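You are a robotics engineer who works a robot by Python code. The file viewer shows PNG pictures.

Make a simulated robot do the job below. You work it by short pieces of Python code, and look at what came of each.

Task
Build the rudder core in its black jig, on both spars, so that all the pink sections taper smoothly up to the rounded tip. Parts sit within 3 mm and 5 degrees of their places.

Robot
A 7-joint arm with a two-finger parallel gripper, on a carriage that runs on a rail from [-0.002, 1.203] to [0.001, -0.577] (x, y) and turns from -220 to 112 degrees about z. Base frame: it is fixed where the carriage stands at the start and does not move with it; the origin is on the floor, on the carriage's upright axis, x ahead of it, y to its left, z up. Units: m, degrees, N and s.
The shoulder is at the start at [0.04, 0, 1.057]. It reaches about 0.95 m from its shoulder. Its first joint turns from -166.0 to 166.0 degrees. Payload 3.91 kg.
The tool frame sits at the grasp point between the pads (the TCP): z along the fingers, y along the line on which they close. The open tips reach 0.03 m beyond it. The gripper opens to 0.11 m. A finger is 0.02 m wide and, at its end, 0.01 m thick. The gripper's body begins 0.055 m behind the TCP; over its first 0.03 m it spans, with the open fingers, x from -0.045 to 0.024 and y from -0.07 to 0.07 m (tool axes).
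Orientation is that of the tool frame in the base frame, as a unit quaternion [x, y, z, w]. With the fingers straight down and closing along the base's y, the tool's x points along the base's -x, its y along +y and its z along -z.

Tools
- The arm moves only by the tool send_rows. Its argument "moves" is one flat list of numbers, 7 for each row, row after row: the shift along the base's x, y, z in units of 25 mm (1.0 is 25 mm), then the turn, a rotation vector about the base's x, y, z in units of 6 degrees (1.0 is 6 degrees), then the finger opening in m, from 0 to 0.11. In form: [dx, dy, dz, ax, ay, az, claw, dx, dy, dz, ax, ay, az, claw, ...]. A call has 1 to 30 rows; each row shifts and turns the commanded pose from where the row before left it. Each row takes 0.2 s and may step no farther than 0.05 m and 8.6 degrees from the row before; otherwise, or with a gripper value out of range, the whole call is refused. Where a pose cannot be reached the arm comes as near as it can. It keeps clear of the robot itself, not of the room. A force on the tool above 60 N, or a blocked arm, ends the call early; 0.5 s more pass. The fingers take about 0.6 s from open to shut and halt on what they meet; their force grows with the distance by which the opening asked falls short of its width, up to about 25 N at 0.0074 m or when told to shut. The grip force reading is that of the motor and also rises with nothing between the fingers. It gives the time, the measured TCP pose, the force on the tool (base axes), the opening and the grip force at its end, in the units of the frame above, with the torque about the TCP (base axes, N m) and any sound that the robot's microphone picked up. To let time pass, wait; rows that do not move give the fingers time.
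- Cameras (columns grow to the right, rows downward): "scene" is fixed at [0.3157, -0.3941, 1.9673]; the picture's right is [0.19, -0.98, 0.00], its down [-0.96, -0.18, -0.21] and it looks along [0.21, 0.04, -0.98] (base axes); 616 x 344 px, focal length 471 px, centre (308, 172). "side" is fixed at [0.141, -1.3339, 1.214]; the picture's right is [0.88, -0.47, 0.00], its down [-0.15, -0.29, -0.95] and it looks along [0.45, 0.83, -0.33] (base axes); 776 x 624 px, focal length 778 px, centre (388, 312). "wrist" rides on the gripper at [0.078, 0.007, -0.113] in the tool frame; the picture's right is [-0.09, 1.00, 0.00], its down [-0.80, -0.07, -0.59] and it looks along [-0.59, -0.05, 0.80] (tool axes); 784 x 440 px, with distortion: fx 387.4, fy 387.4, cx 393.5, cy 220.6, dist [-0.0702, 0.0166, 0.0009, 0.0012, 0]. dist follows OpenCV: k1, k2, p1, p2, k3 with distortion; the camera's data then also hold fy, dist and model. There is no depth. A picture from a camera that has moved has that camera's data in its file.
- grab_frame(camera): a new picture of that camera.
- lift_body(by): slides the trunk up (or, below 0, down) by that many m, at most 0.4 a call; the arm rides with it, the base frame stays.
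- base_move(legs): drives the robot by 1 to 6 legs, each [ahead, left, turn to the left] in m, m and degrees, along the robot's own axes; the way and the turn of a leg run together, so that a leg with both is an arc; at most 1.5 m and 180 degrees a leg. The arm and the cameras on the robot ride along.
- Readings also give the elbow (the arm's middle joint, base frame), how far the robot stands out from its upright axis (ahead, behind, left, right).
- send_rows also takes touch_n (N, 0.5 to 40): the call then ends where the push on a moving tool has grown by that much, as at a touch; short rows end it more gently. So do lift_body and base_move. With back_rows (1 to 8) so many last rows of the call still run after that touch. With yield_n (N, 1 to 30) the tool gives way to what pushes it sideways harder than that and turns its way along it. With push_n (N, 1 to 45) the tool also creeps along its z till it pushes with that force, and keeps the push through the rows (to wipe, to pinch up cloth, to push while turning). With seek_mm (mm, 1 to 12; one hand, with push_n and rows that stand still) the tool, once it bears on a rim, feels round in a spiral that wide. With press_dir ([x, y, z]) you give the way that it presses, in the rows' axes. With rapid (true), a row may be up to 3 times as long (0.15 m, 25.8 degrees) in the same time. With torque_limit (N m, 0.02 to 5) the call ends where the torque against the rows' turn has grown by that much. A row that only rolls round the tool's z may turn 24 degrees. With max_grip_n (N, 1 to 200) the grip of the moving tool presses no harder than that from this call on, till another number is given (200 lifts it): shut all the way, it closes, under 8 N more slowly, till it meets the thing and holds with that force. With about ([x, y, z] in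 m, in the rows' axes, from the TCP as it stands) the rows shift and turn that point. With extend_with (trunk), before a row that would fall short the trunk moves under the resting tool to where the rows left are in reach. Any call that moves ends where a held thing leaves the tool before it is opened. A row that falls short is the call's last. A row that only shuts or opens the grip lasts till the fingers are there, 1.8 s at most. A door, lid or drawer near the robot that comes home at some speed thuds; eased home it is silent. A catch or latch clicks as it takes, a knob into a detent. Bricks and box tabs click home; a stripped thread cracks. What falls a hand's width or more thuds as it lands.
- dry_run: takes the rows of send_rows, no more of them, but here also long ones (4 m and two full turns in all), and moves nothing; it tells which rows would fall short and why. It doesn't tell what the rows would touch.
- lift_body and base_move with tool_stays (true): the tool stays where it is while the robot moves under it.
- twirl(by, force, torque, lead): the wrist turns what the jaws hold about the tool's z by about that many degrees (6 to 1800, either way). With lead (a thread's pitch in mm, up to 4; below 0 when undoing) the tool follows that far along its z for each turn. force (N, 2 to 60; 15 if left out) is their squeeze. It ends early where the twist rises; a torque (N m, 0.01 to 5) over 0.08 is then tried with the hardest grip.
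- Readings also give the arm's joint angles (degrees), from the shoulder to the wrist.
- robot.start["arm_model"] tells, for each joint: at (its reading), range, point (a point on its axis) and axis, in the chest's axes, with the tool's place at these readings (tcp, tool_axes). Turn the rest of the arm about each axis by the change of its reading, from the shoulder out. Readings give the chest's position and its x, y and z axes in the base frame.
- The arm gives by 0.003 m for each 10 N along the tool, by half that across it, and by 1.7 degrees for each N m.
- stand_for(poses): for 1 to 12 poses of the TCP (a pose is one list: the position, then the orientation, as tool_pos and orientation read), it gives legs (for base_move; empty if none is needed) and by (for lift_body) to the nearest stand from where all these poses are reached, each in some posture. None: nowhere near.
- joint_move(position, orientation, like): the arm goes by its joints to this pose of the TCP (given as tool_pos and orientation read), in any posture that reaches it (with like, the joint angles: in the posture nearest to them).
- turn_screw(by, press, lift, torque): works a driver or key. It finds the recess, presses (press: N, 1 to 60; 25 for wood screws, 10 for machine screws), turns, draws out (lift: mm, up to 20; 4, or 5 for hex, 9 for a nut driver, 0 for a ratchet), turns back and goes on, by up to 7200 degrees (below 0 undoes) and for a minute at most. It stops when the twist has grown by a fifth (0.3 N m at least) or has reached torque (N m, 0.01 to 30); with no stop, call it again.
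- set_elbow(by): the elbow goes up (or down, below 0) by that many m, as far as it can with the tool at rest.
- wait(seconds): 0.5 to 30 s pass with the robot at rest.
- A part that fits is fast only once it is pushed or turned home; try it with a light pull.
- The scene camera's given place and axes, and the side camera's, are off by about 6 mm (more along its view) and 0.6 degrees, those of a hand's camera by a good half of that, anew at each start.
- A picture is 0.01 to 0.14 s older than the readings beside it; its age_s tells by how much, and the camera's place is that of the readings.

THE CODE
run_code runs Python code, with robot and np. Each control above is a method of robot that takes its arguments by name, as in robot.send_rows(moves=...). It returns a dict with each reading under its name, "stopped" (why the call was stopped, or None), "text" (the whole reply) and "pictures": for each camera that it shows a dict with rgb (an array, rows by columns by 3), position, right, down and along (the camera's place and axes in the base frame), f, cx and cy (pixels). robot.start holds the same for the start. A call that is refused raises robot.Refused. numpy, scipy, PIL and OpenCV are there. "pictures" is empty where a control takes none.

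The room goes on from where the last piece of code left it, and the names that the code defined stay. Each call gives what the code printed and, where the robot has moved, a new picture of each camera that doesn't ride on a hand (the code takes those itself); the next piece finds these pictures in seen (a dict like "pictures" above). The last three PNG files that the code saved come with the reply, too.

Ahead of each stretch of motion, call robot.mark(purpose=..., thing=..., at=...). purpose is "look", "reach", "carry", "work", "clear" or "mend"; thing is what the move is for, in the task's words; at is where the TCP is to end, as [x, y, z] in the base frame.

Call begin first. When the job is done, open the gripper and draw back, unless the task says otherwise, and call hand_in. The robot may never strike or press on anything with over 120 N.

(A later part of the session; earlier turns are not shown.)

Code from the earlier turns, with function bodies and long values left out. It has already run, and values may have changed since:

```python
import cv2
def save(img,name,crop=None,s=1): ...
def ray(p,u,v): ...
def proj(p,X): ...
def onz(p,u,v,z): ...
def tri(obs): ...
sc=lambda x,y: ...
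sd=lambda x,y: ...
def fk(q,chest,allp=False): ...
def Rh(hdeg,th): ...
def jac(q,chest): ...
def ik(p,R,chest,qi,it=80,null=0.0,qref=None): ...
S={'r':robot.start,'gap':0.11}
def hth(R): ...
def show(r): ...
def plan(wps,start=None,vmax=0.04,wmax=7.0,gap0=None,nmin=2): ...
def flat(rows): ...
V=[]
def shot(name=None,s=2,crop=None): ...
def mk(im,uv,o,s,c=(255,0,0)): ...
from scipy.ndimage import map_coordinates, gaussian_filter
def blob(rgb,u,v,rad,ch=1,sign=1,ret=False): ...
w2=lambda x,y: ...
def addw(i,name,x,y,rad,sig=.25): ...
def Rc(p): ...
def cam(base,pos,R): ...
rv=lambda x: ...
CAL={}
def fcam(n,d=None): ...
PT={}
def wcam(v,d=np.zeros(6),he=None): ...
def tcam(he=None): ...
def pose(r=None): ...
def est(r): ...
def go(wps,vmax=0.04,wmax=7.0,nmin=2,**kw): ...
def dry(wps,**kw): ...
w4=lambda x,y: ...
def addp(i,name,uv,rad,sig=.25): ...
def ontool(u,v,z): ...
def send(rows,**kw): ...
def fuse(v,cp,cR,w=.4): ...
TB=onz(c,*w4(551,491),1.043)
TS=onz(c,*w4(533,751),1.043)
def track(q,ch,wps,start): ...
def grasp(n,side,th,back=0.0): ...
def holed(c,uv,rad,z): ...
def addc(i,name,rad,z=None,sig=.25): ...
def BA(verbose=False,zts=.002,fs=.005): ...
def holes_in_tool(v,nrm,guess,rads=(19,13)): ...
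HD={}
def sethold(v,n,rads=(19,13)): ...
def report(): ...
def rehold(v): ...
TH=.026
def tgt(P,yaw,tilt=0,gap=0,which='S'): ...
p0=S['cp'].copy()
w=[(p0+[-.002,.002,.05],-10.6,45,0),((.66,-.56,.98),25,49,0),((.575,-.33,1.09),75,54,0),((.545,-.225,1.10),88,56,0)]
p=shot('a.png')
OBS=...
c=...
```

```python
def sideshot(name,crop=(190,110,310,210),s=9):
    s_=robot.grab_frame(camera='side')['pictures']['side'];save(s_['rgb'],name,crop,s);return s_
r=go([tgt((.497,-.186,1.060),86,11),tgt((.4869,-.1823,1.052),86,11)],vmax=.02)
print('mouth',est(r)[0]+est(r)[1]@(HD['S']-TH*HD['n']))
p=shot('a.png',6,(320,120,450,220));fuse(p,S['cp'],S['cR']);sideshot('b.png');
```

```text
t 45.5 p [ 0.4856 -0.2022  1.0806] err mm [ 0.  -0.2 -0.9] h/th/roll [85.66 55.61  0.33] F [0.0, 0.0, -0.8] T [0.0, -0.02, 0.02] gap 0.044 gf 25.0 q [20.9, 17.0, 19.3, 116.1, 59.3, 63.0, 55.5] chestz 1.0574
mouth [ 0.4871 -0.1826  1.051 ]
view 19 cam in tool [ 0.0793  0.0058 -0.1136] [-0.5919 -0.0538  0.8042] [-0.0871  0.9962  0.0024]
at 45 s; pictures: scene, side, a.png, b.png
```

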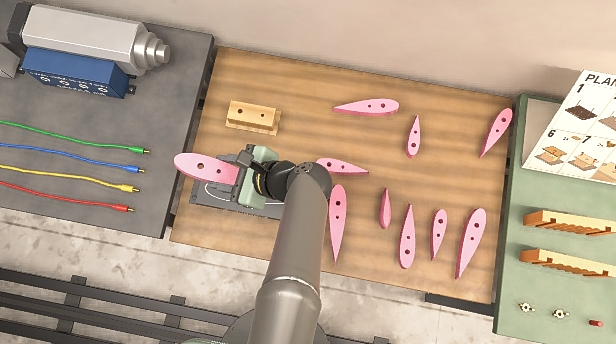

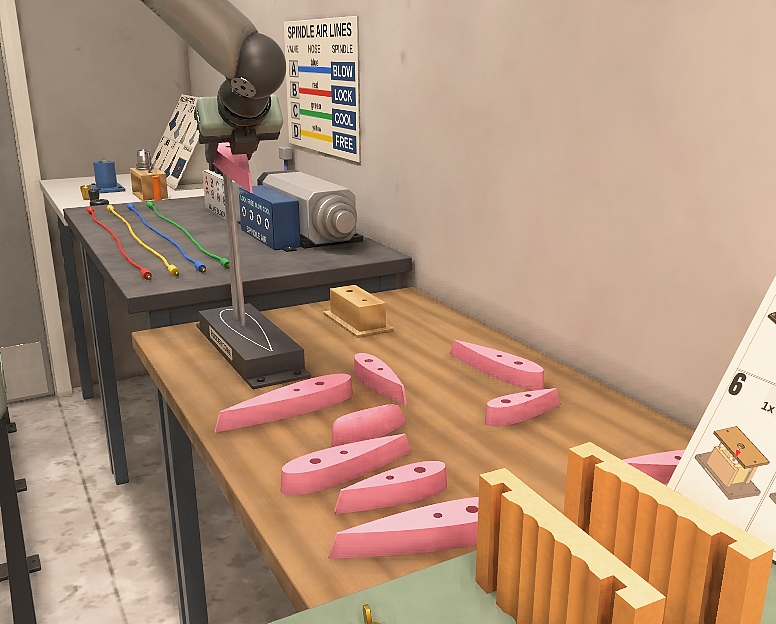

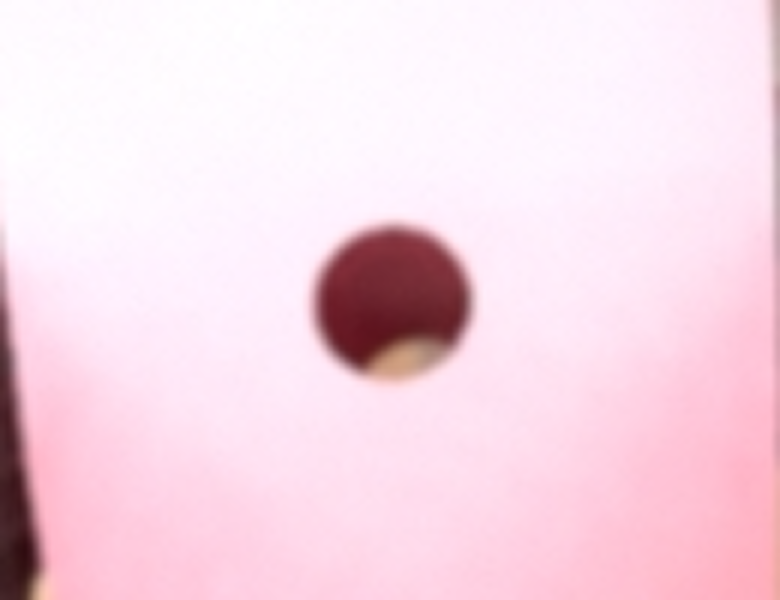

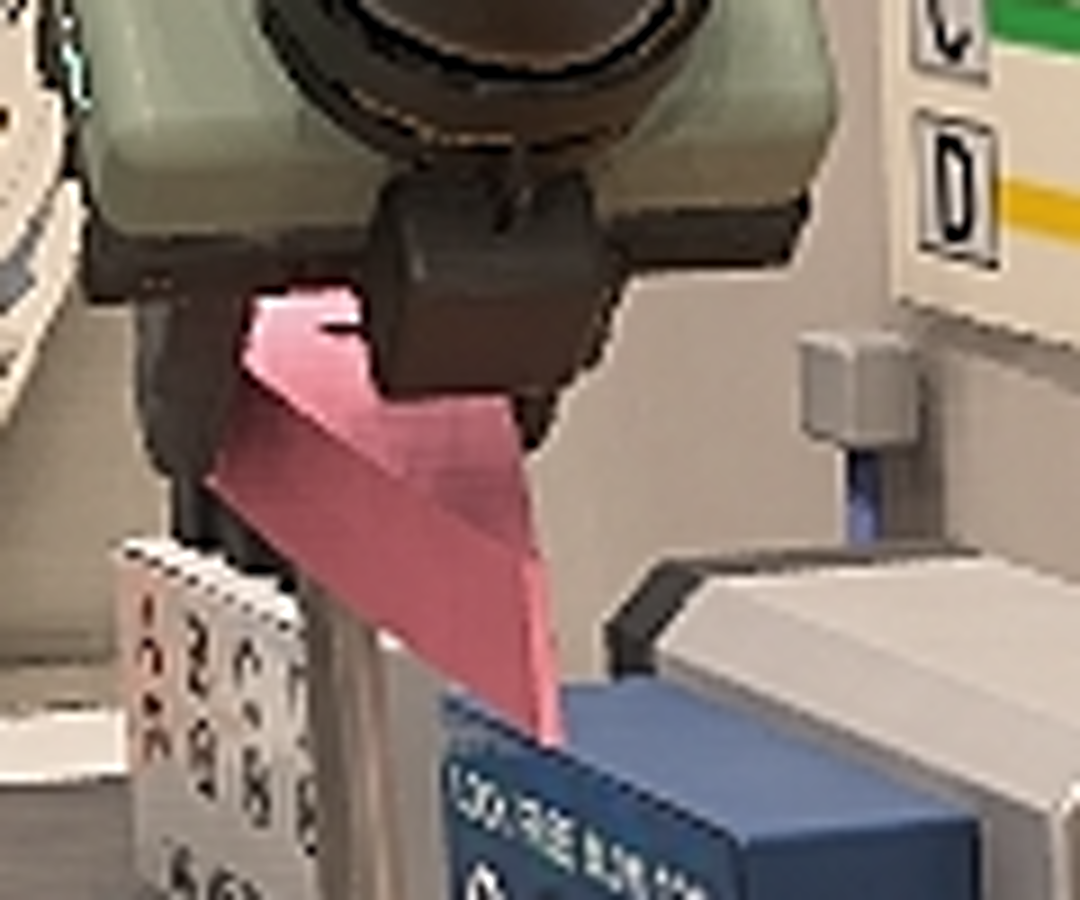

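```python
def mouth(which='S'):
    p,R=est(S['r']);return p+R@(HD[which]-TH*HD['n'])
r=go([tgt((.4868,-.1823,1.0425),86,11),tgt((.4872,-.1828,1.0417),86.3,11),tgt((.4921,-.1879,1.0412),90,10.5)],vmax=.003,wmax=2,touch_n=3)
print('mouth',mouth(),mouth('B'))
p=shot('a.png',6,(320,120,450,220));fuse(p,S['cp'],S['cR']);sideshot('b.png',(190,130,290,330),6);
```

```text
t 47.5 p [ 0.4924 -0.207   1.0705] err mm [ 0.2  0.4 -0.3] h/th/roll [89.69 55.31  0.17] F [-0.7, 0.2, -0.4] T [-0.02, -0.01, 0.0] gap 0.044 gf 24.8 q [20.6, 20.3, 19.0, 113.2, 56.0, 65.2, 54.4] chestz 1.0574
mouth [ 0.4924 -0.1875  1.0409] [ 0.4924 -0.1521  1.0475]
view 20 cam in tool [ 0.0783  0.0059 -0.1149] [-0.5927 -0.0494  0.8039] [-0.0843  0.9964 -0.0009]
at 48 s; pictures: scene, side, a.png, b.png
```

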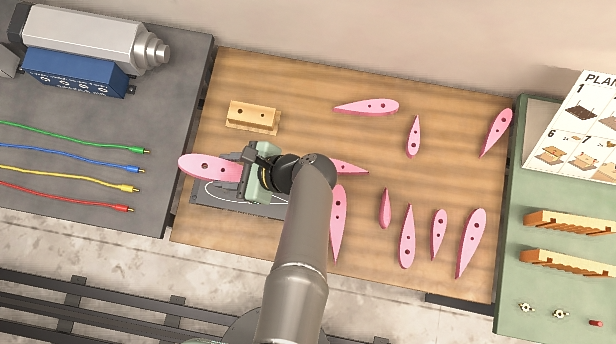

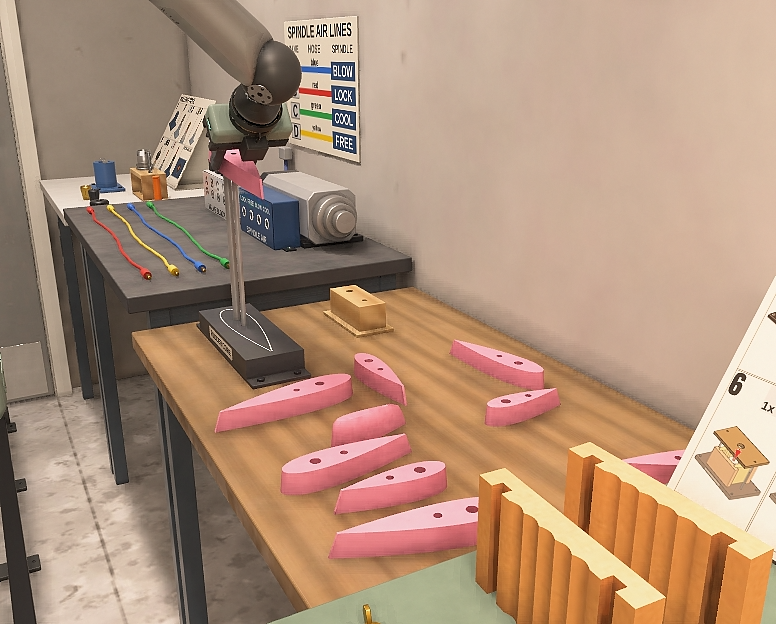

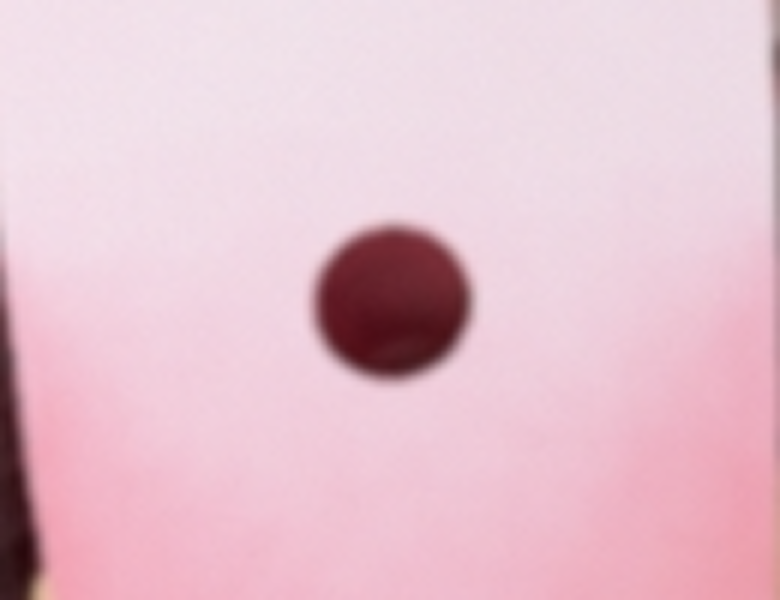

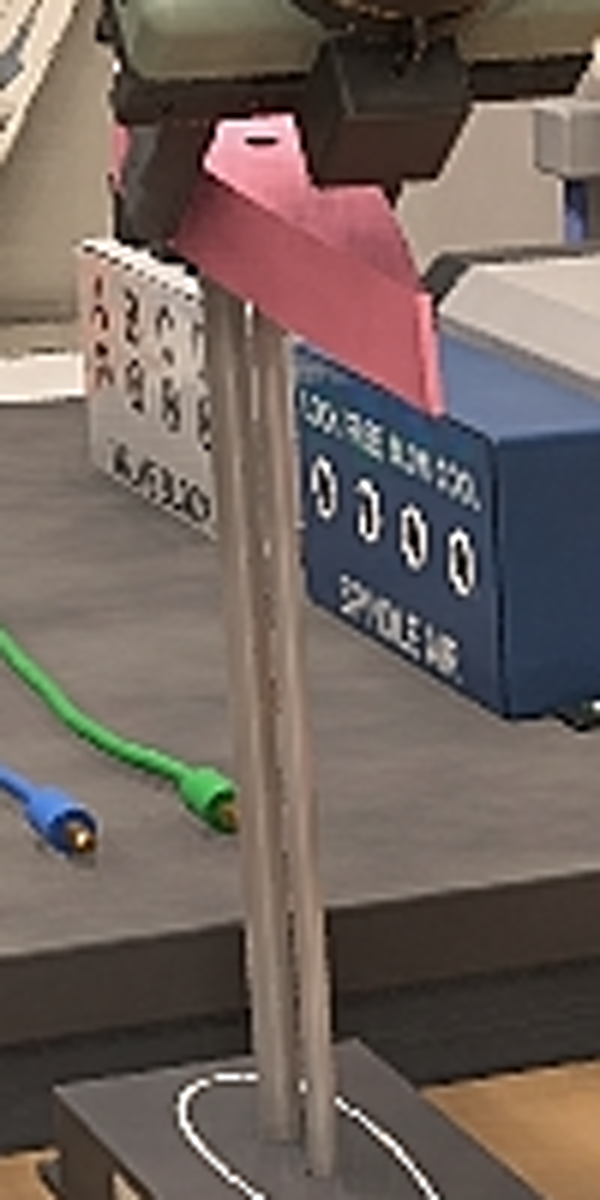

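```python
r=go([tgt((.4921,-.1881,1.0400),90,3),tgt((.4921,-.1881,1.036),90,0),tgt((.4922,-.1879,1.010),90,0)],vmax=.005,wmax=2.5,touch_n=4)
print('mouth',mouth(),mouth('B'))
p=shot('a.png',3,(260,0,520,300));fuse(p,S['cp'],S['cR'])
```

```text
t 50.2 p [ 0.4923 -0.2013  1.043 ] err mm [0.  0.3 0.3] h/th/roll [89.66 44.91  0.22] F [0.1, -0.6, -0.8] T [-0.01, 0.01, 0.02] gap 0.044 gf 24.8 q [15.8, 19.9, 17.6, 113.3, 48.2, 57.6, 60.5] chestz 1.0574
mouth [ 0.4924 -0.1876  1.0103] [ 0.4924 -0.1516  1.0104]
view 21 cam in tool [ 0.0787  0.007  -0.1145] [-0.5925 -0.0535  0.8037] [-0.0883  0.9962  0.0011]
at 50 s; pictures: scene, side, a.png
```

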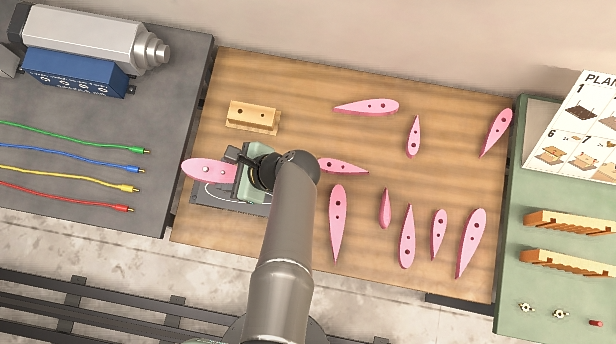

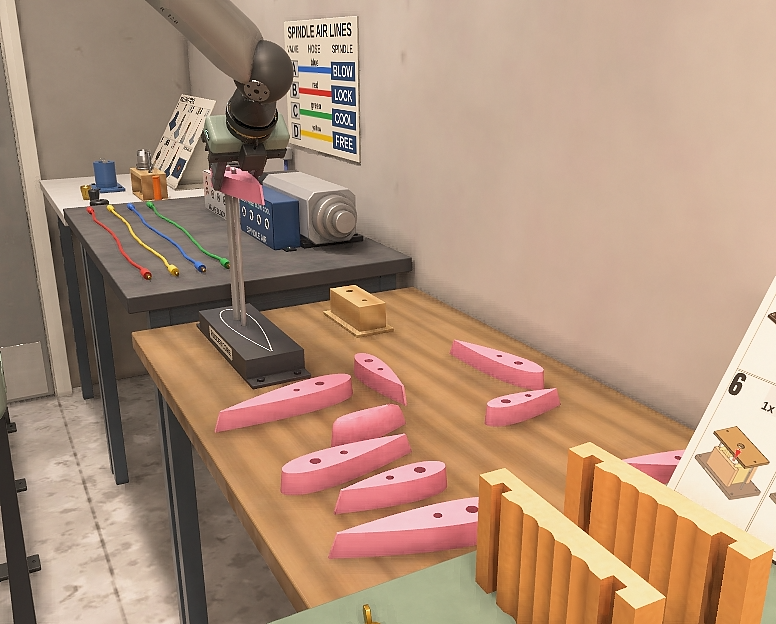

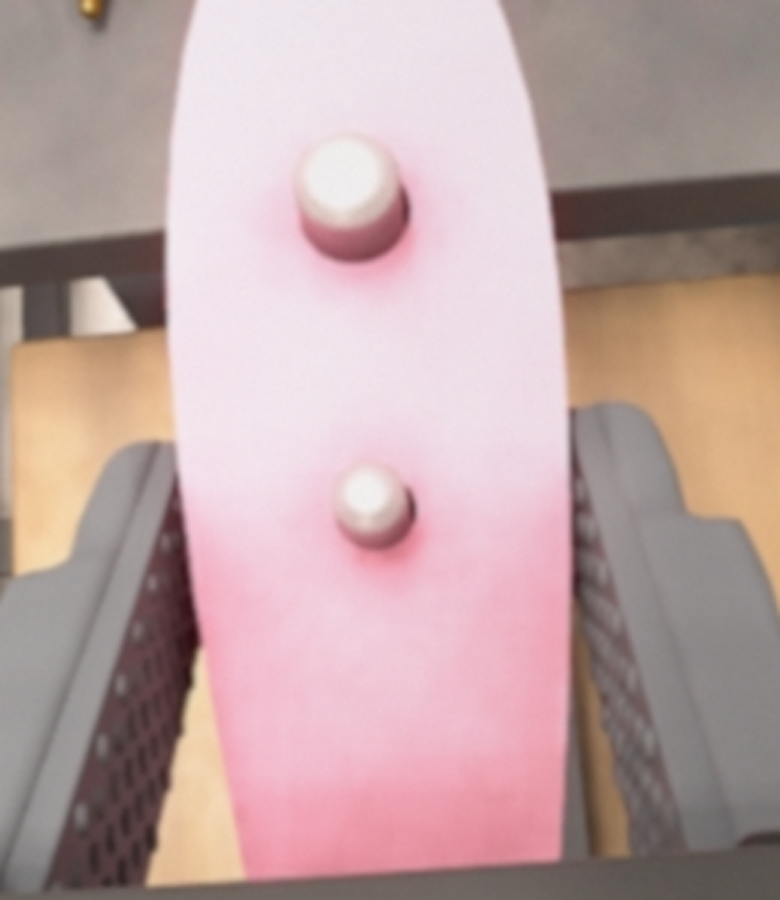

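```python
r=go([tgt((.4922,-.1876,.825),90,0)],vmax=.02)
print('mouth',mouth(),mouth('B'))
p=shot('a.png',3,(260,0,520,300));fuse(p,S['cp'],S['cR'])
if np.linalg.norm(r['contact_force'])<3:
    r=go([tgt((.4922,-.1876,.789),90,0)],vmax=.005,touch_n=3)
    print('mouth',mouth(),mouth('B'))
    p=shot('b.png',2);fuse(p,S['cp'],S['cR']);sideshot('c.png',(185,220,325,400),6)
```

```text
t 52.9 p [ 0.4931 -0.2022  0.8572] err mm [ 0.8 -0.9 -0.4] h/th/roll [89.65 44.89  0.23] F [-0.7, 0.2, -0.8] T [0.04, 0.0, 0.02] gap 0.044 gf 24.9 q [16.9, 42.7, 19.1, 116.3, 56.7, 39.4, 37.7] chestz 1.0574
mouth [ 0.4931 -0.1884  0.8246] [ 0.4932 -0.1524  0.8246]
view 22 cam in tool [ 0.0785  0.0063 -0.1131] [-0.592  -0.0523  0.8043] [-0.0888  0.996  -0.0007]
t 55.1 p [ 0.4921 -0.2016  0.8264] err mm [-0.2 -0.3  0. ] h/th/roll [89.6 45.1  0.2] F [0.1, -0.3, 0.9] T [0.04, -0.02, -0.03] gap 0.044 gf 24.9 q [17.4, 47.2, 19.6, 115.5, 58.1, 37.0, 34.0] chestz 1.0574
  >> 9 rows ["stopped in row 9: the force on the tool changed by as much as was asked; the commanded pose now lies on the row's line, as far along as the tool got"]
mouth [ 0.4921 -0.1878  0.7938] [ 0.4922 -0.1518  0.794 ]
view 23 cam in tool [ 0.0769  0.0066 -0.1141] [-0.592  -0.0526  0.8042] [-0.0881  0.9961  0.0004]
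at 55 s; pictures: scene, side, a.png, b.png, c.png
```

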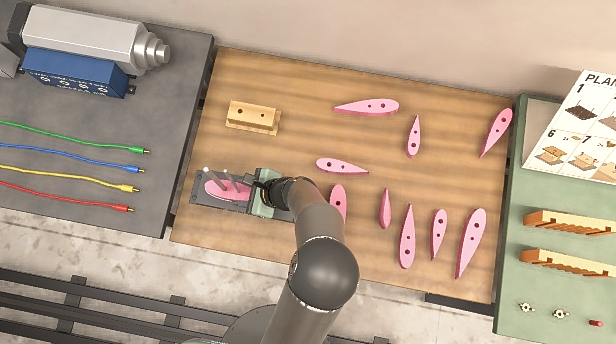

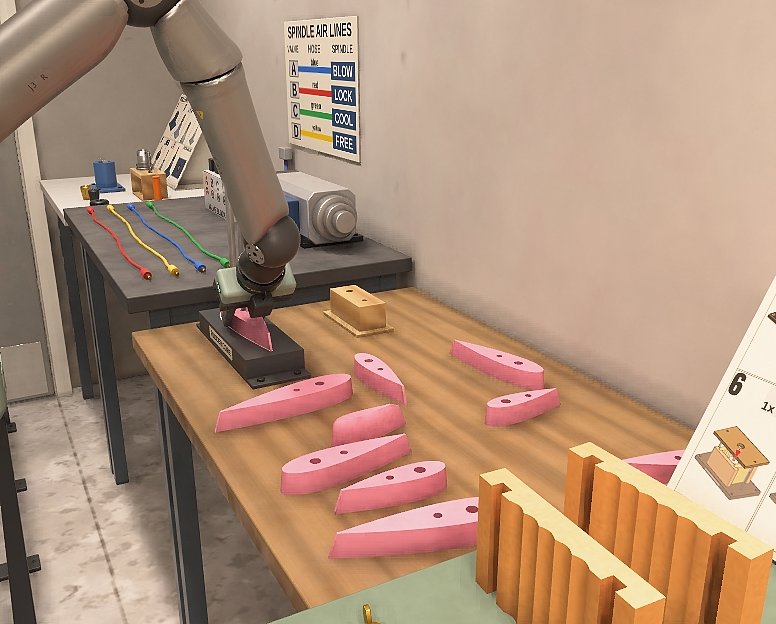

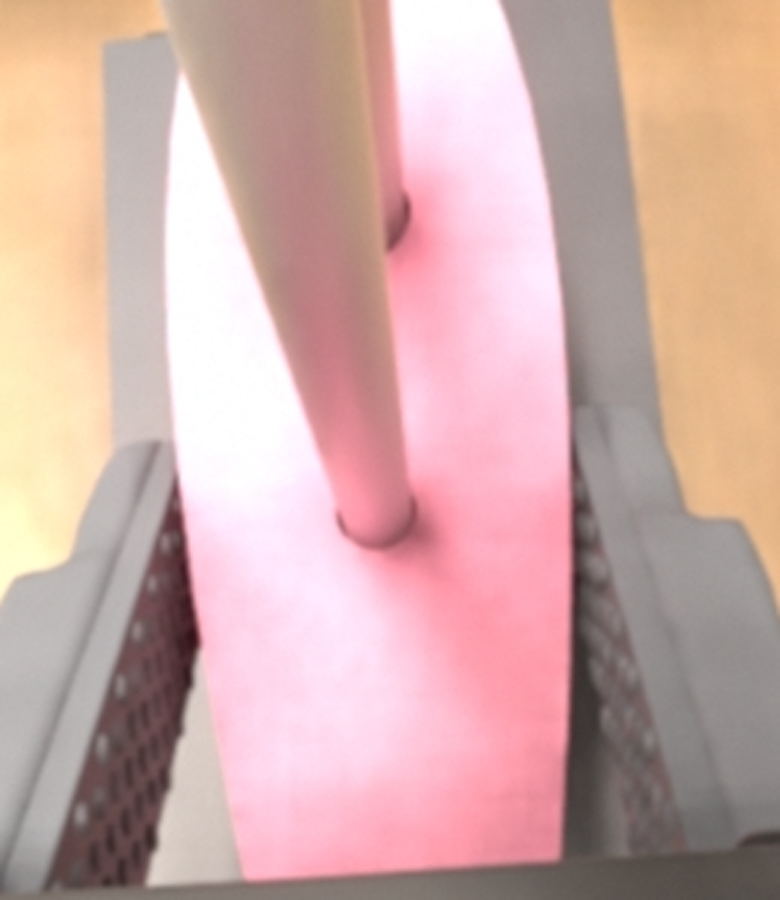

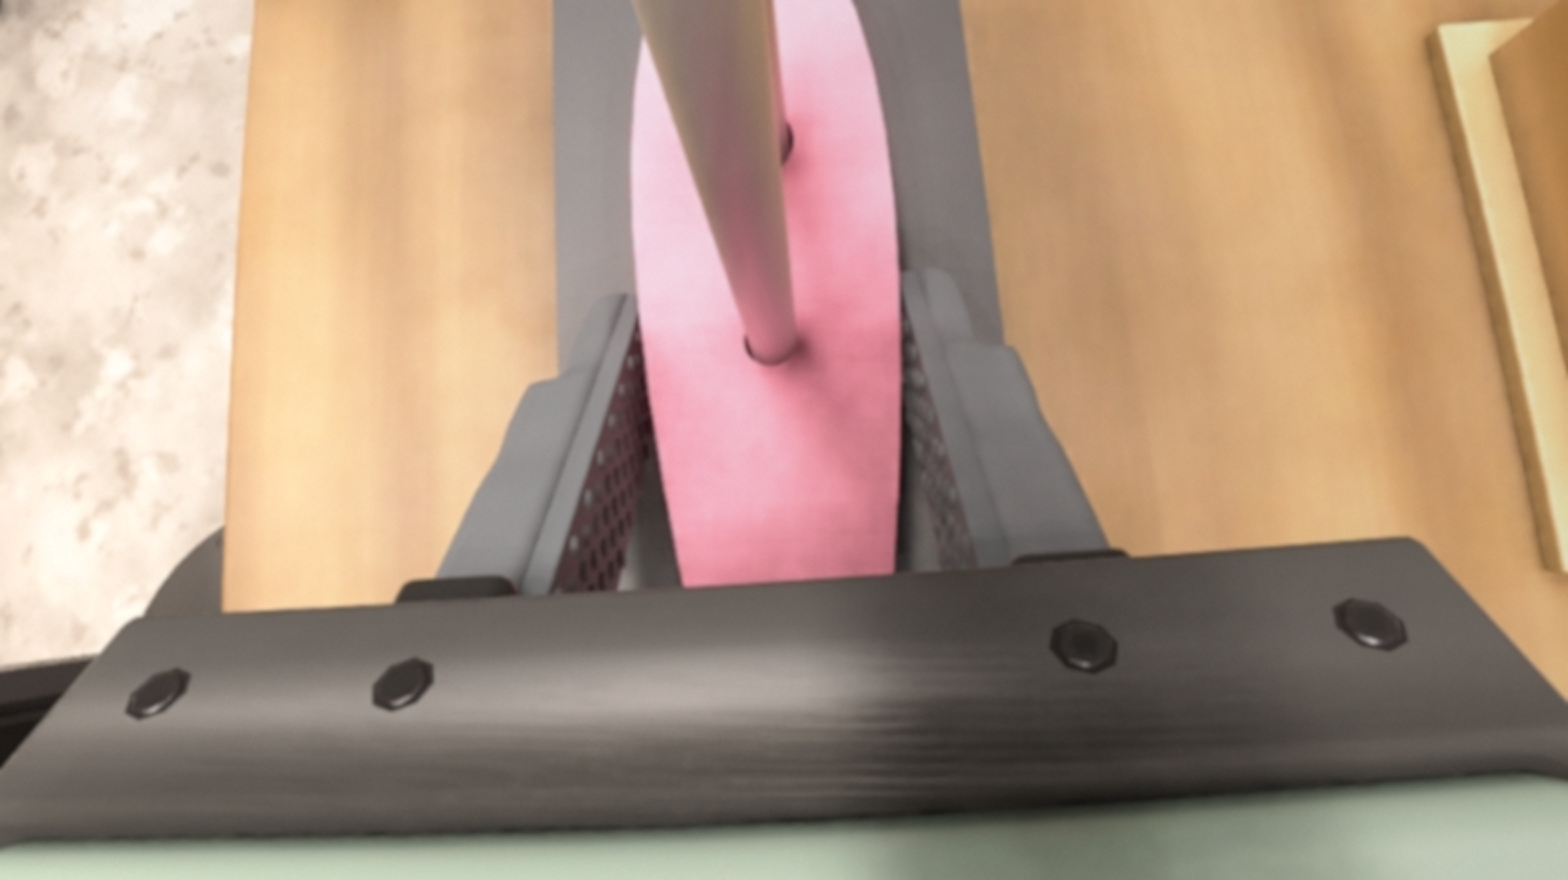

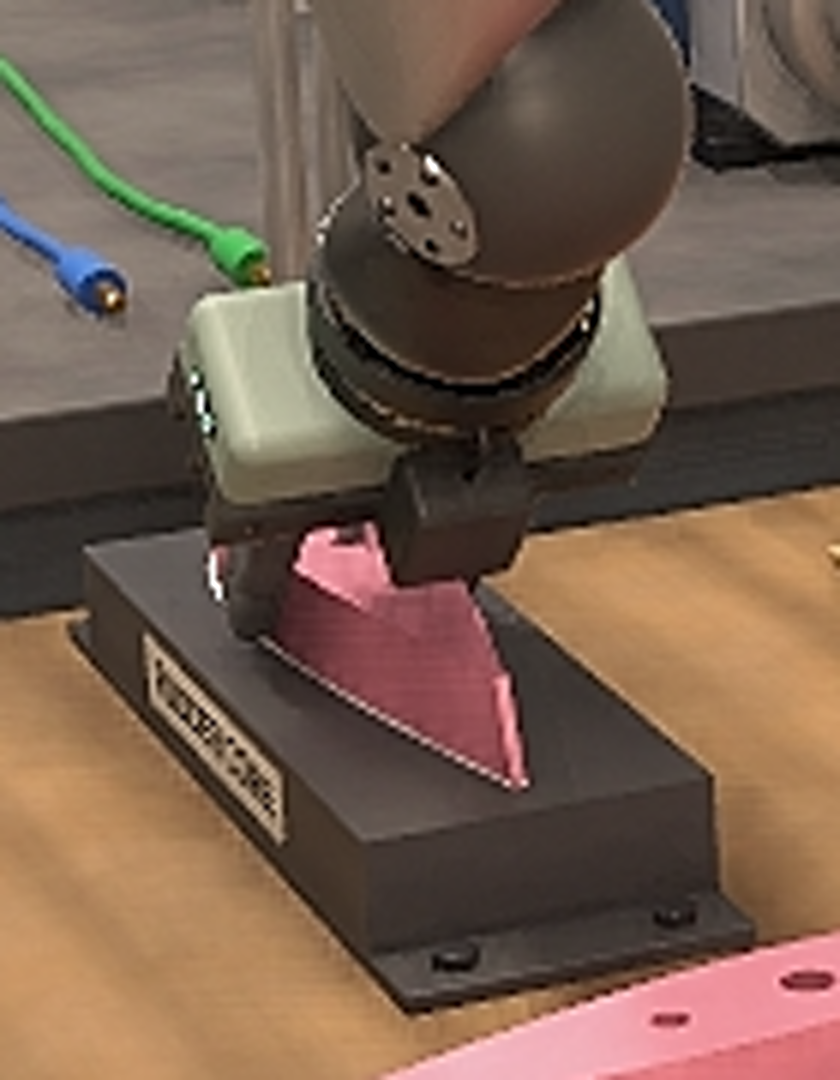

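```python
def hv(h): return np.array([np.cos(np.radians(h)),np.sin(np.radians(h)),0])
def release(name,gap=.072):
    robot.mark(purpose='clear',thing=name,at=[float(x) for x in S['cp']+[0,-.05,.05]])
    return send([[0,0,0,0,0,0,gap]])
release('largest pink section')
pA,hA=grasp('A',0,45,.014);print(pA,hA)
p0=S['cp'].copy()
w=[(p0+[0,-.045,.04],88,45,.075),((.485,-.36,.885),45,45,.075),(pA-.01*hv(hA)+[0,0,.055],hA,45,.075)]
dry(w+[(pA,hA,45,.066)])
```

```text
t 55.9 p [ 0.492  -0.2009  0.8268] err mm [-0.3  0.5  0.3] h/th/roll [89.63 44.62  0.3 ] F [0.3, -0.4, -0.6] T [0.02, -0.01, -0.01] gap 0.0721 gf 0.1 q [17.1, 46.9, 19.6, 115.7, 58.2, 36.5, 34.2] chestz 1.0574
  >> 1 rows ['mean force: [-0.35, 0.04, 0.26]']
[ 0.4677 -0.442   0.789 ] 7.941762224368664
17 rows
every row is in reach
at 56 s; pictures: scene, side
```

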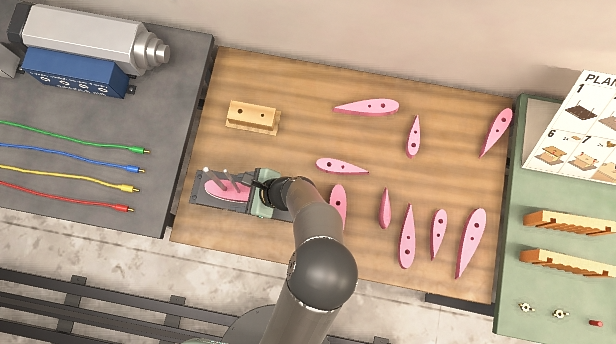

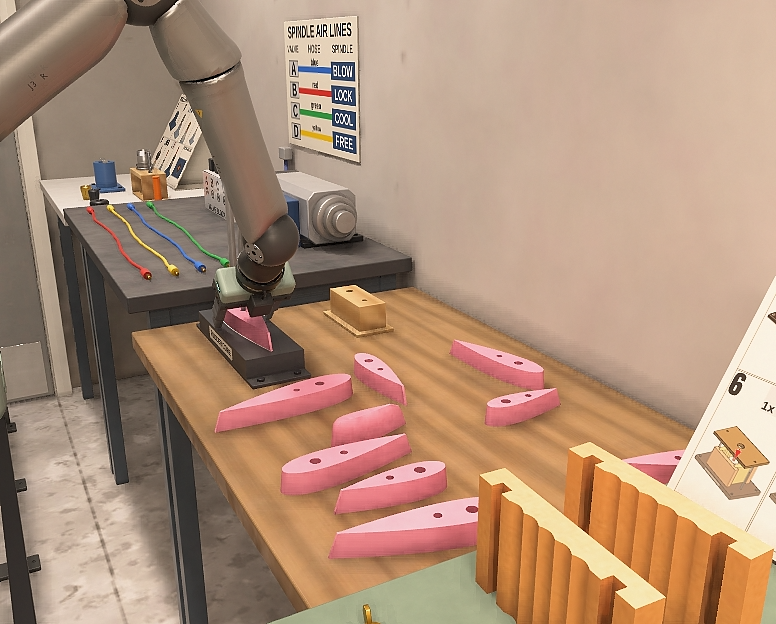

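```python
robot.mark(purpose='reach',thing='second pink section',at=[float(x) for x in pA])
r=go(w)
p=shot('a.png');fuse(p,S['cp'],S['cR'])
def look(n,rads=(13,9.5)):
    c=wcam(V[-1]);out=[]
    for s,rad in zip(('_B','_S'),rads):
        xy,d=holed(c,proj(c,PT[n+s])[0],rad,CAL['zs']);out.append(np.r_[xy,CAL['zs']]);print(n+s,xy,'diff mm',np.round(1e3*(xy-PT[n+s][:2]),1),d)
    print('spacing %.2f'%(1e3*np.linalg.norm(out[0]-out[1])));return out
LA=look('A')
```

```text
t 59.2 p [ 0.4581 -0.4436  0.8424] err mm [ 0.3 -0.2 -1.6] h/th/roll [ 7.8  45.13  0.1 ] F [0.1, -0.1, -0.3] T [0.03, -0.01, 0.0] gap 0.0751 gf 0.0 q [30.2, 35.4, 6.1, 142.7, 149.0, 41.5, -2.9] chestz 1.0574
view 24 cam in tool [ 0.0771  0.0074 -0.1148] [-0.5921 -0.0528  0.8041] [-0.0883  0.9962  0.0003]
A_B [ 0.5166 -0.435 ] diff mm [-0.6  0.1] [12.29 12.5 ]
A_S [ 0.4811 -0.4399] diff mm [-0.4  0.2] [8.43 8.5 ]
spacing 35.84
at 59 s; pictures: scene, side, a.png
```

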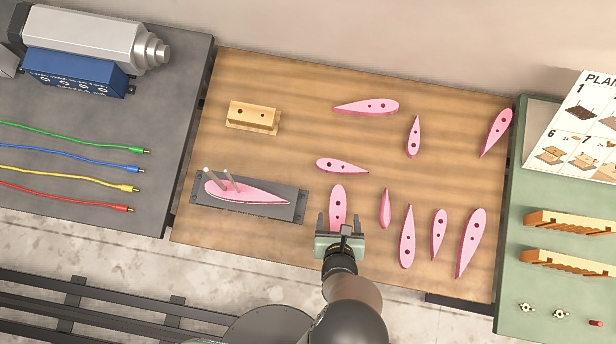

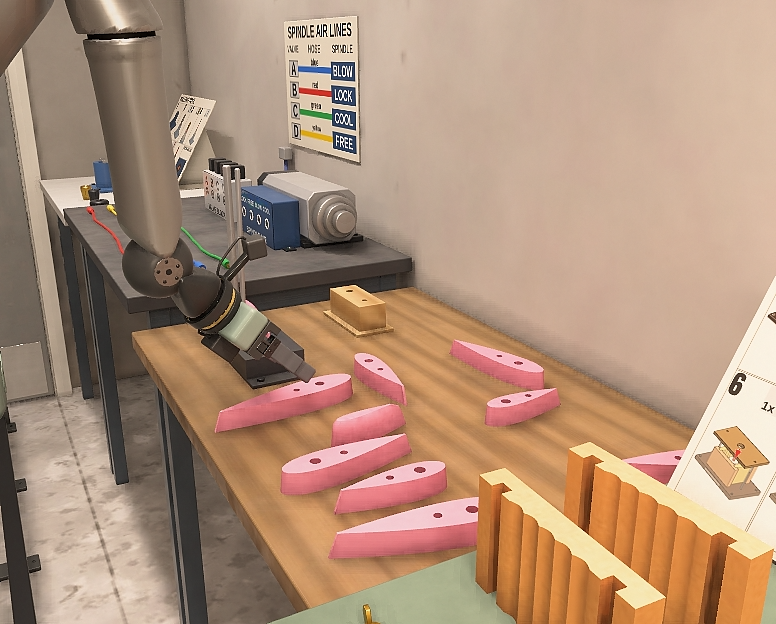

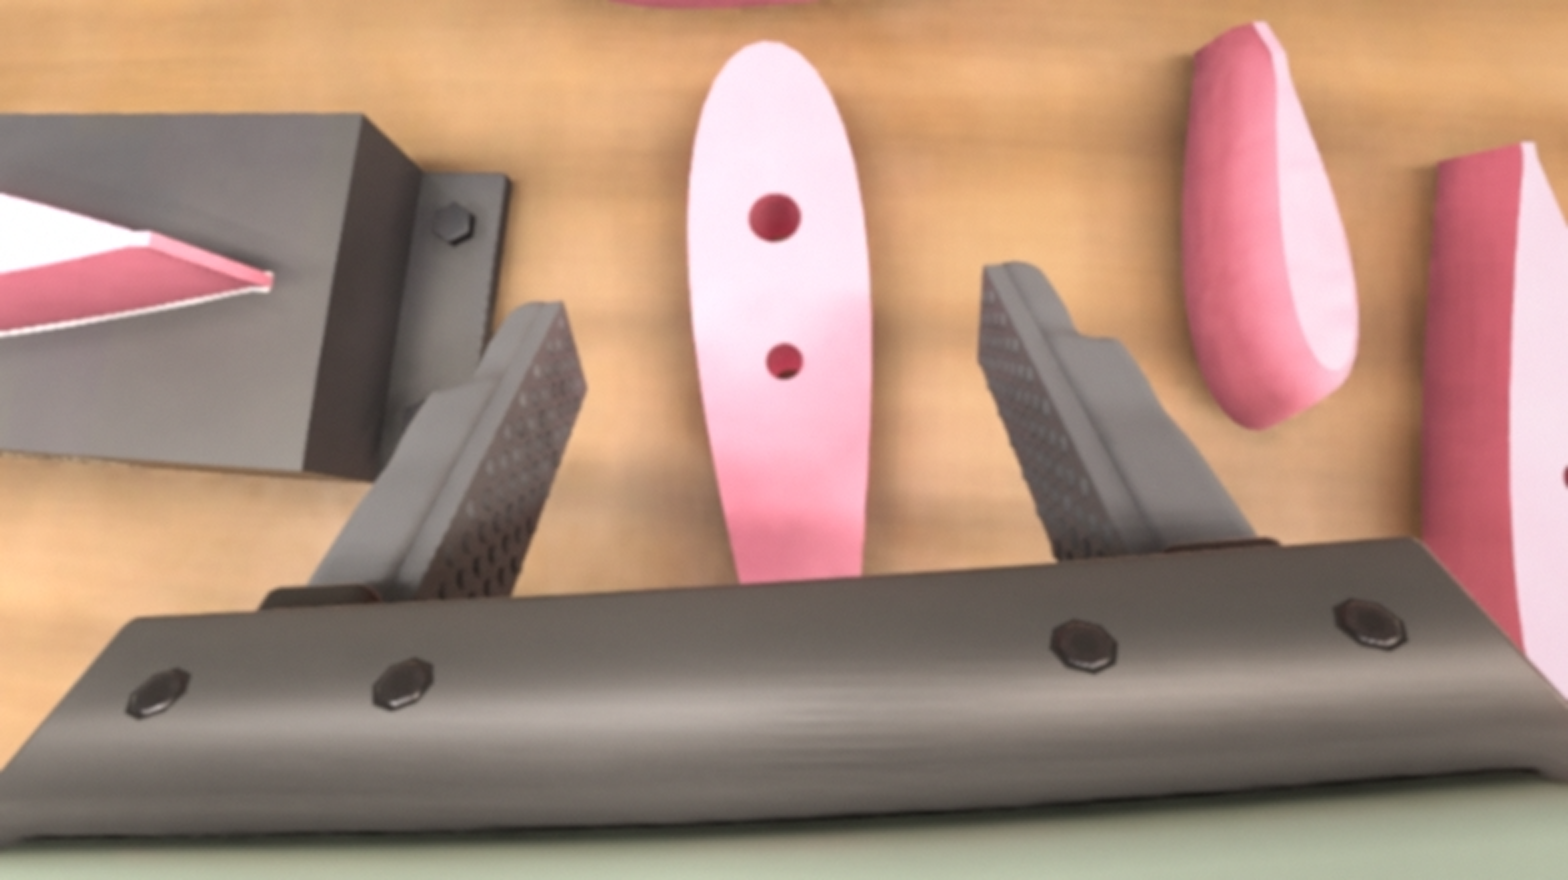

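```python
r=go([(pA+[-.0015,0,.022],hA,45,.068),(pA+[-.0005,.0002,0.0005],hA,45,.064)],vmax=.025)
r=send([[0,0,0,0,0,0,0.0]])
p=shot();fuse(p,S['cp'],S['cR']);sethold(p,'A');GV=p
robot.mark(purpose='carry',thing='second pink section',at=[.492,-.201,.853])
p0=S['cp'].copy()
VIEW=((.545,-.235,1.095),88,52,0)
w=[(p0+[.003,0,.05],hA,45,0),((.505,-.41,.98),35,47,0),((.545,-.31,1.083),72,50,0),VIEW]
if .035<r['finger_gap']<.046 and 'every row' in dry(w)['text']:
    r=go(w)
    p=shot('a.png');fuse(p,S['cp'],S['cR'])
    print(proj(wcam(p),[[.4922,-.1517,1.045],[.4922,-.1877,1.045]]))
    save(p['rgb'],'b.png',(230,80,330,200),8)
```

```text
t 60.4 p [ 0.4674 -0.442   0.7885] err mm [ 0.2 -0.2 -1. ] h/th/roll [ 7.81 45.15  0.11] F [-0.6, 0.1, -0.9] T [-0.02, 0.01, 0.03] gap 0.065 gf 0.0 q [28.5, 45.8, 5.2, 138.6, 152.7, 47.0, -7.6] chestz 1.0565
t 61.3 p [ 0.4678 -0.4415  0.789 ] err mm [ 0.6  0.3 -0.5] h/th/roll [ 7.83 45.19  0.11] F [-0.7, -0.2, -0.4] T [0.01, 0.03, 0.01] gap 0.0421 gf 24.8 q [28.4, 45.7, 5.2, 138.6, 152.7, 47.0, -7.5] chestz 1.0565
  >> 1 rows ['mean force: [0.1, 0.18, 0.07]']
view 25 cam in tool [ 0.0788  0.0076 -0.1132] [-0.5922 -0.0529  0.8041] [-0.088   0.9961  0.0008]
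scale 1.0121 diam [12.58 12.6   8.62  8.67]
in hand (h,left,up) mm: thick [49.35  0.22 -5.15] thin [13.35  0.18 -5.15] yaw 0.06 th 45.11
15 rows
every row is in reach
t 64.8 p [ 0.5449 -0.2349  1.0943] err mm [-0.1  0.1 -0.7] h/th/roll [87.91 52.06  0.17] F [0.6, 0.2, -1.1] T [0.01, -0.01, -0.01] gap 0.0421 gf 24.9 q [30.5, 25.8, 30.8, 101.1, 44.4, 64.7, 66.9] chestz 1.0567
view 26 cam in tool [ 0.0778  0.0066 -0.1149] [-0.5916 -0.0534  0.8045] [-0.0873  0.9962  0.0019]
[[275.8987  91.2719]
 [275.8699 156.0731]]
at 65 s; pictures: scene, side, a.png, b.png
```

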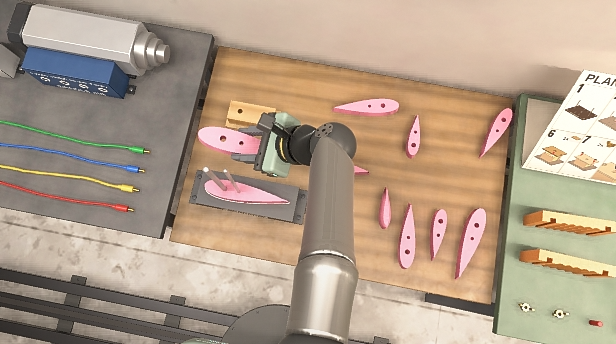

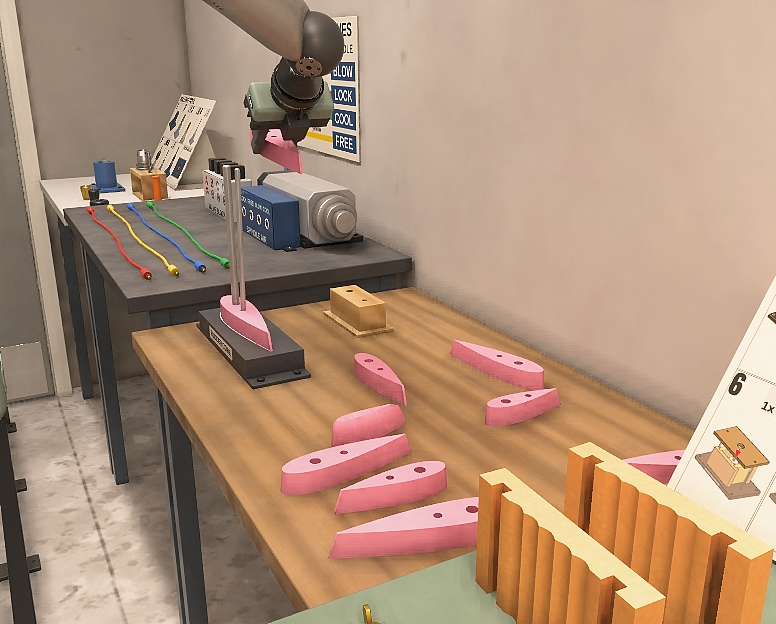

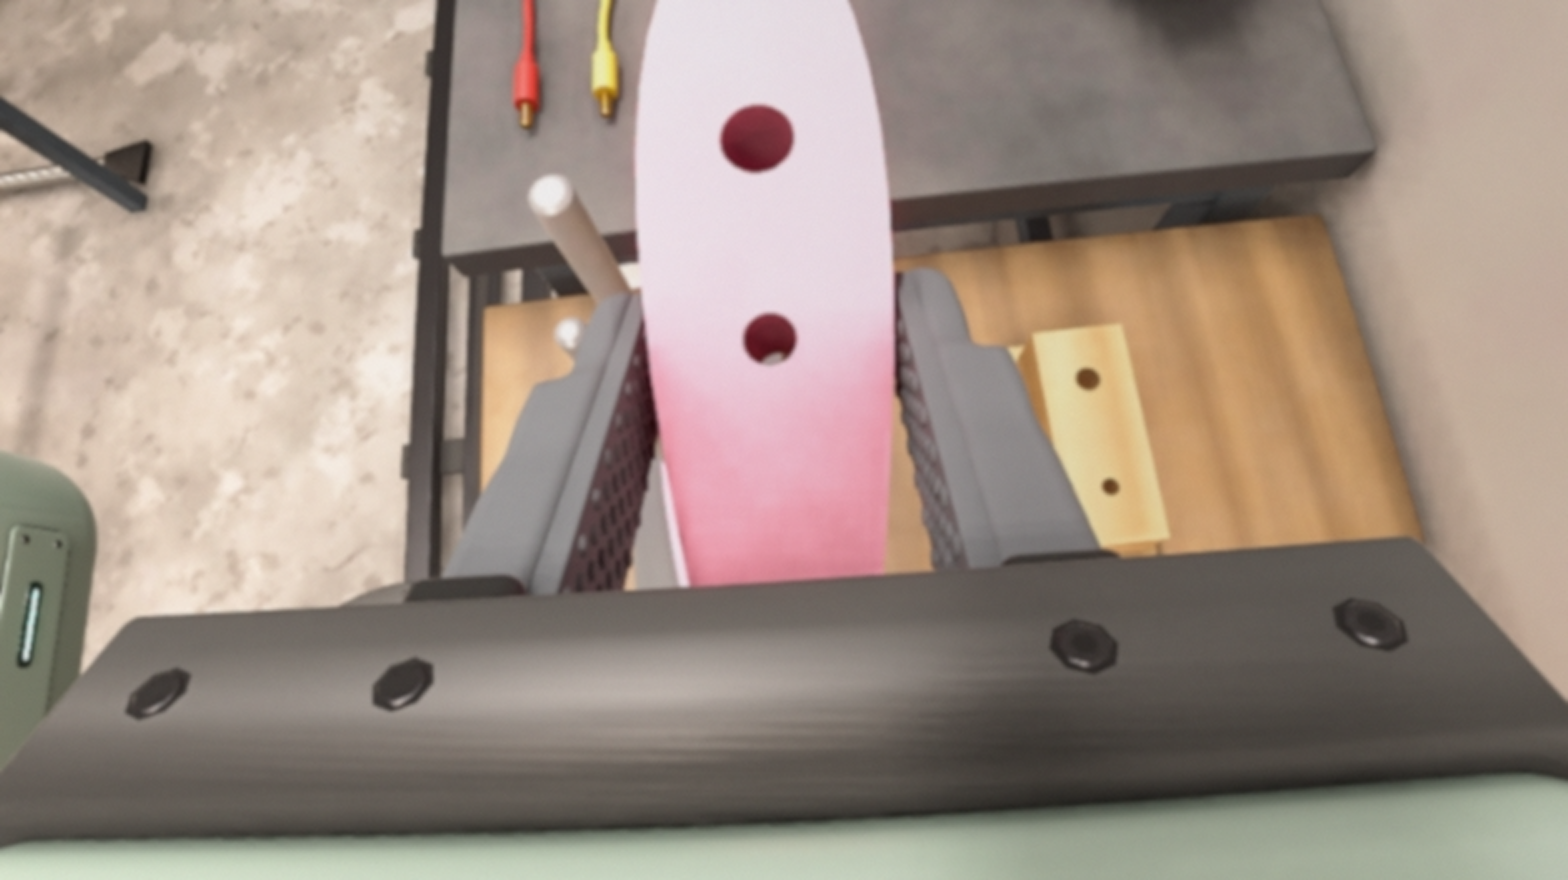

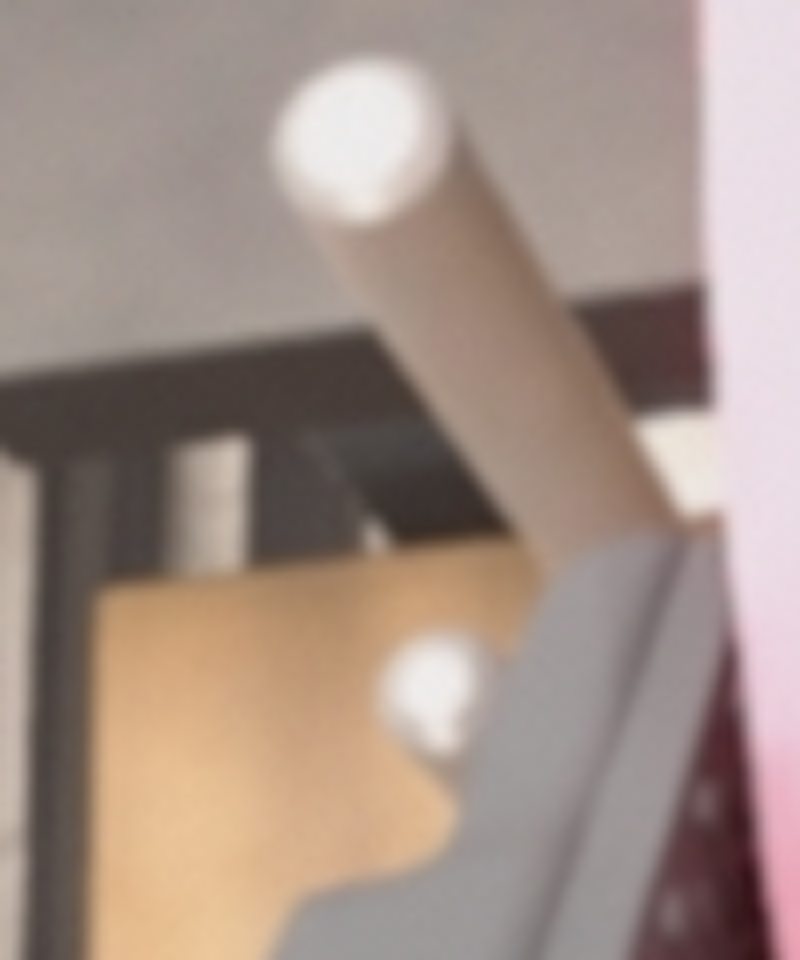

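```python
def tops(uvB,uvS,v=None):
    c=wcam(v or V[-1]);b,s=onz(c,*uvB,1.045),onz(c,*uvS,1.045)
    print('thick',b,'thin',s,'spacing %.1f yaw %.1f'%(1e3*np.linalg.norm(b-s),np.degrees(np.arctan2(*(b-s)[[1,0]]))));return b,s
w8=lambda x,y:(230+(x+.5)/8-.5,80+(y+.5)/8-.5)
TB,TS=tops(w8(354,131),w8(432,686))
c=wcam(V[-1]);print('stand hole check',onz(c,*blob(V[-1]['rgb'],*w2(1110,486),4.5),PT['stS'][2])-PT['stS'])
def fixedtops():
    a=robot.grab_frame(camera='scene')['pictures']['scene']['rgb'];out=[]
    for P in([.4922,-.1517,1.045],[.4922,-.1877,1.045]):
        u,v=proj(fcam('scene'),P)[0];x0,y0=int(round(u))-6,int(round(v))-5
        g=a[y0:y0+11,x0:x0+13].min(2).astype(float);g=np.clip(g-195,0,None)
        m=gaussian_filter(g,1);j,i=np.unravel_index(m.argmax(),m.shape);yy,xx=np.mgrid[:11,:13];g*=np.hypot(xx-i,yy-j)<3.2
        out.append(onz(fcam('scene'),x0+(g*xx).sum()/g.sum(),y0+(g*yy).sum()/g.sum(),1.045))
    print('scene tops',*out);return out
fixedtops();
```

```text
thick [ 0.4911 -0.1543  1.045 ] thin [ 0.4959 -0.193   1.045 ] spacing 39.0 yaw 97.0
stand hole check [-0.0014 -0.0008  0.    ]
scene tops [ 0.4914 -0.1539  1.045 ] [ 0.4958 -0.1929  1.045 ]
at 65 s; pictures: none, as the robot has not moved
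```

```python
NOM=np.array([.4922,-.1876])
def thread_wps(TB,TS,tilt=10):
    a=np.array([TS[0],TS[1]]);d=(TB-TS)[:2];yw=np.degrees(np.arctan2(d[1],d[0]));yw=90+(yw-90)*.6
    b=TB[:2]-.0358*hv(yw)[:2]
    P=lambda xy,z:np.r_[xy,z]
    return [tgt(P(a,1.0425),yw,tilt),tgt(P(.85*a+.15*b,1.0417),yw,tilt),tgt(P(b,1.0412),yw,tilt-.5),tgt(P(b,1.040),yw,3),tgt(P(b,1.036),yw,0),tgt(P(NOM,1.018),90,0)],yw
TB=np.array([.4915,-.154,1.045]);TS=np.array([.496,-.1929,1.045])
w,yw=thread_wps(TB,TS)
r=go([tgt((TS[0]+.008,TS[1]-.003,1.059),yw,10),tgt((TS[0],TS[1],1.051),yw,10)],vmax=.02)
print('mouth',mouth())
r=go(w,vmax=.004,wmax=2.5,touch_n=3.5)
print('mouth',mouth(),mouth('B'))
p=shot('a.png',3,(260,0,520,300));fuse(p,S['cp'],S['cR'])
```

```text
t 66.0 p [ 0.4973 -0.2118  1.08  ] err mm [-0.2 -0.4  0.6] h/th/roll [93.81 54.95  0.33] F [-0.1, -0.2, 0.1] T [-0.01, 0.03, 0.0] gap 0.0421 gf 25.0 q [32.0, 23.7, 33.2, 109.2, 47.5, 65.3, 59.0] chestz 1.0567
mouth [ 0.496  -0.1934  1.0516]
t 69.3 p [ 0.4914 -0.201   1.0486] err mm [-1.  -0.  -0.5] h/th/roll [90.1  45.01  0.41] F [-0.1, 0.0, -0.2] T [0.01, -0.02, -0.02] gap 0.0421 gf 24.8 q [26.9, 21.2, 31.1, 113.0, 43.2, 55.2, 64.4] chestz 1.0567
mouth [ 0.4914 -0.1877  1.0174] [ 0.4913 -0.1517  1.0174]
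view 27 cam in tool [ 0.0777  0.0065 -0.1127] [-0.5928 -0.0512  0.8037] [-0.0873  0.9962 -0.0009]
at 69 s; pictures: scene, side, a.png
```

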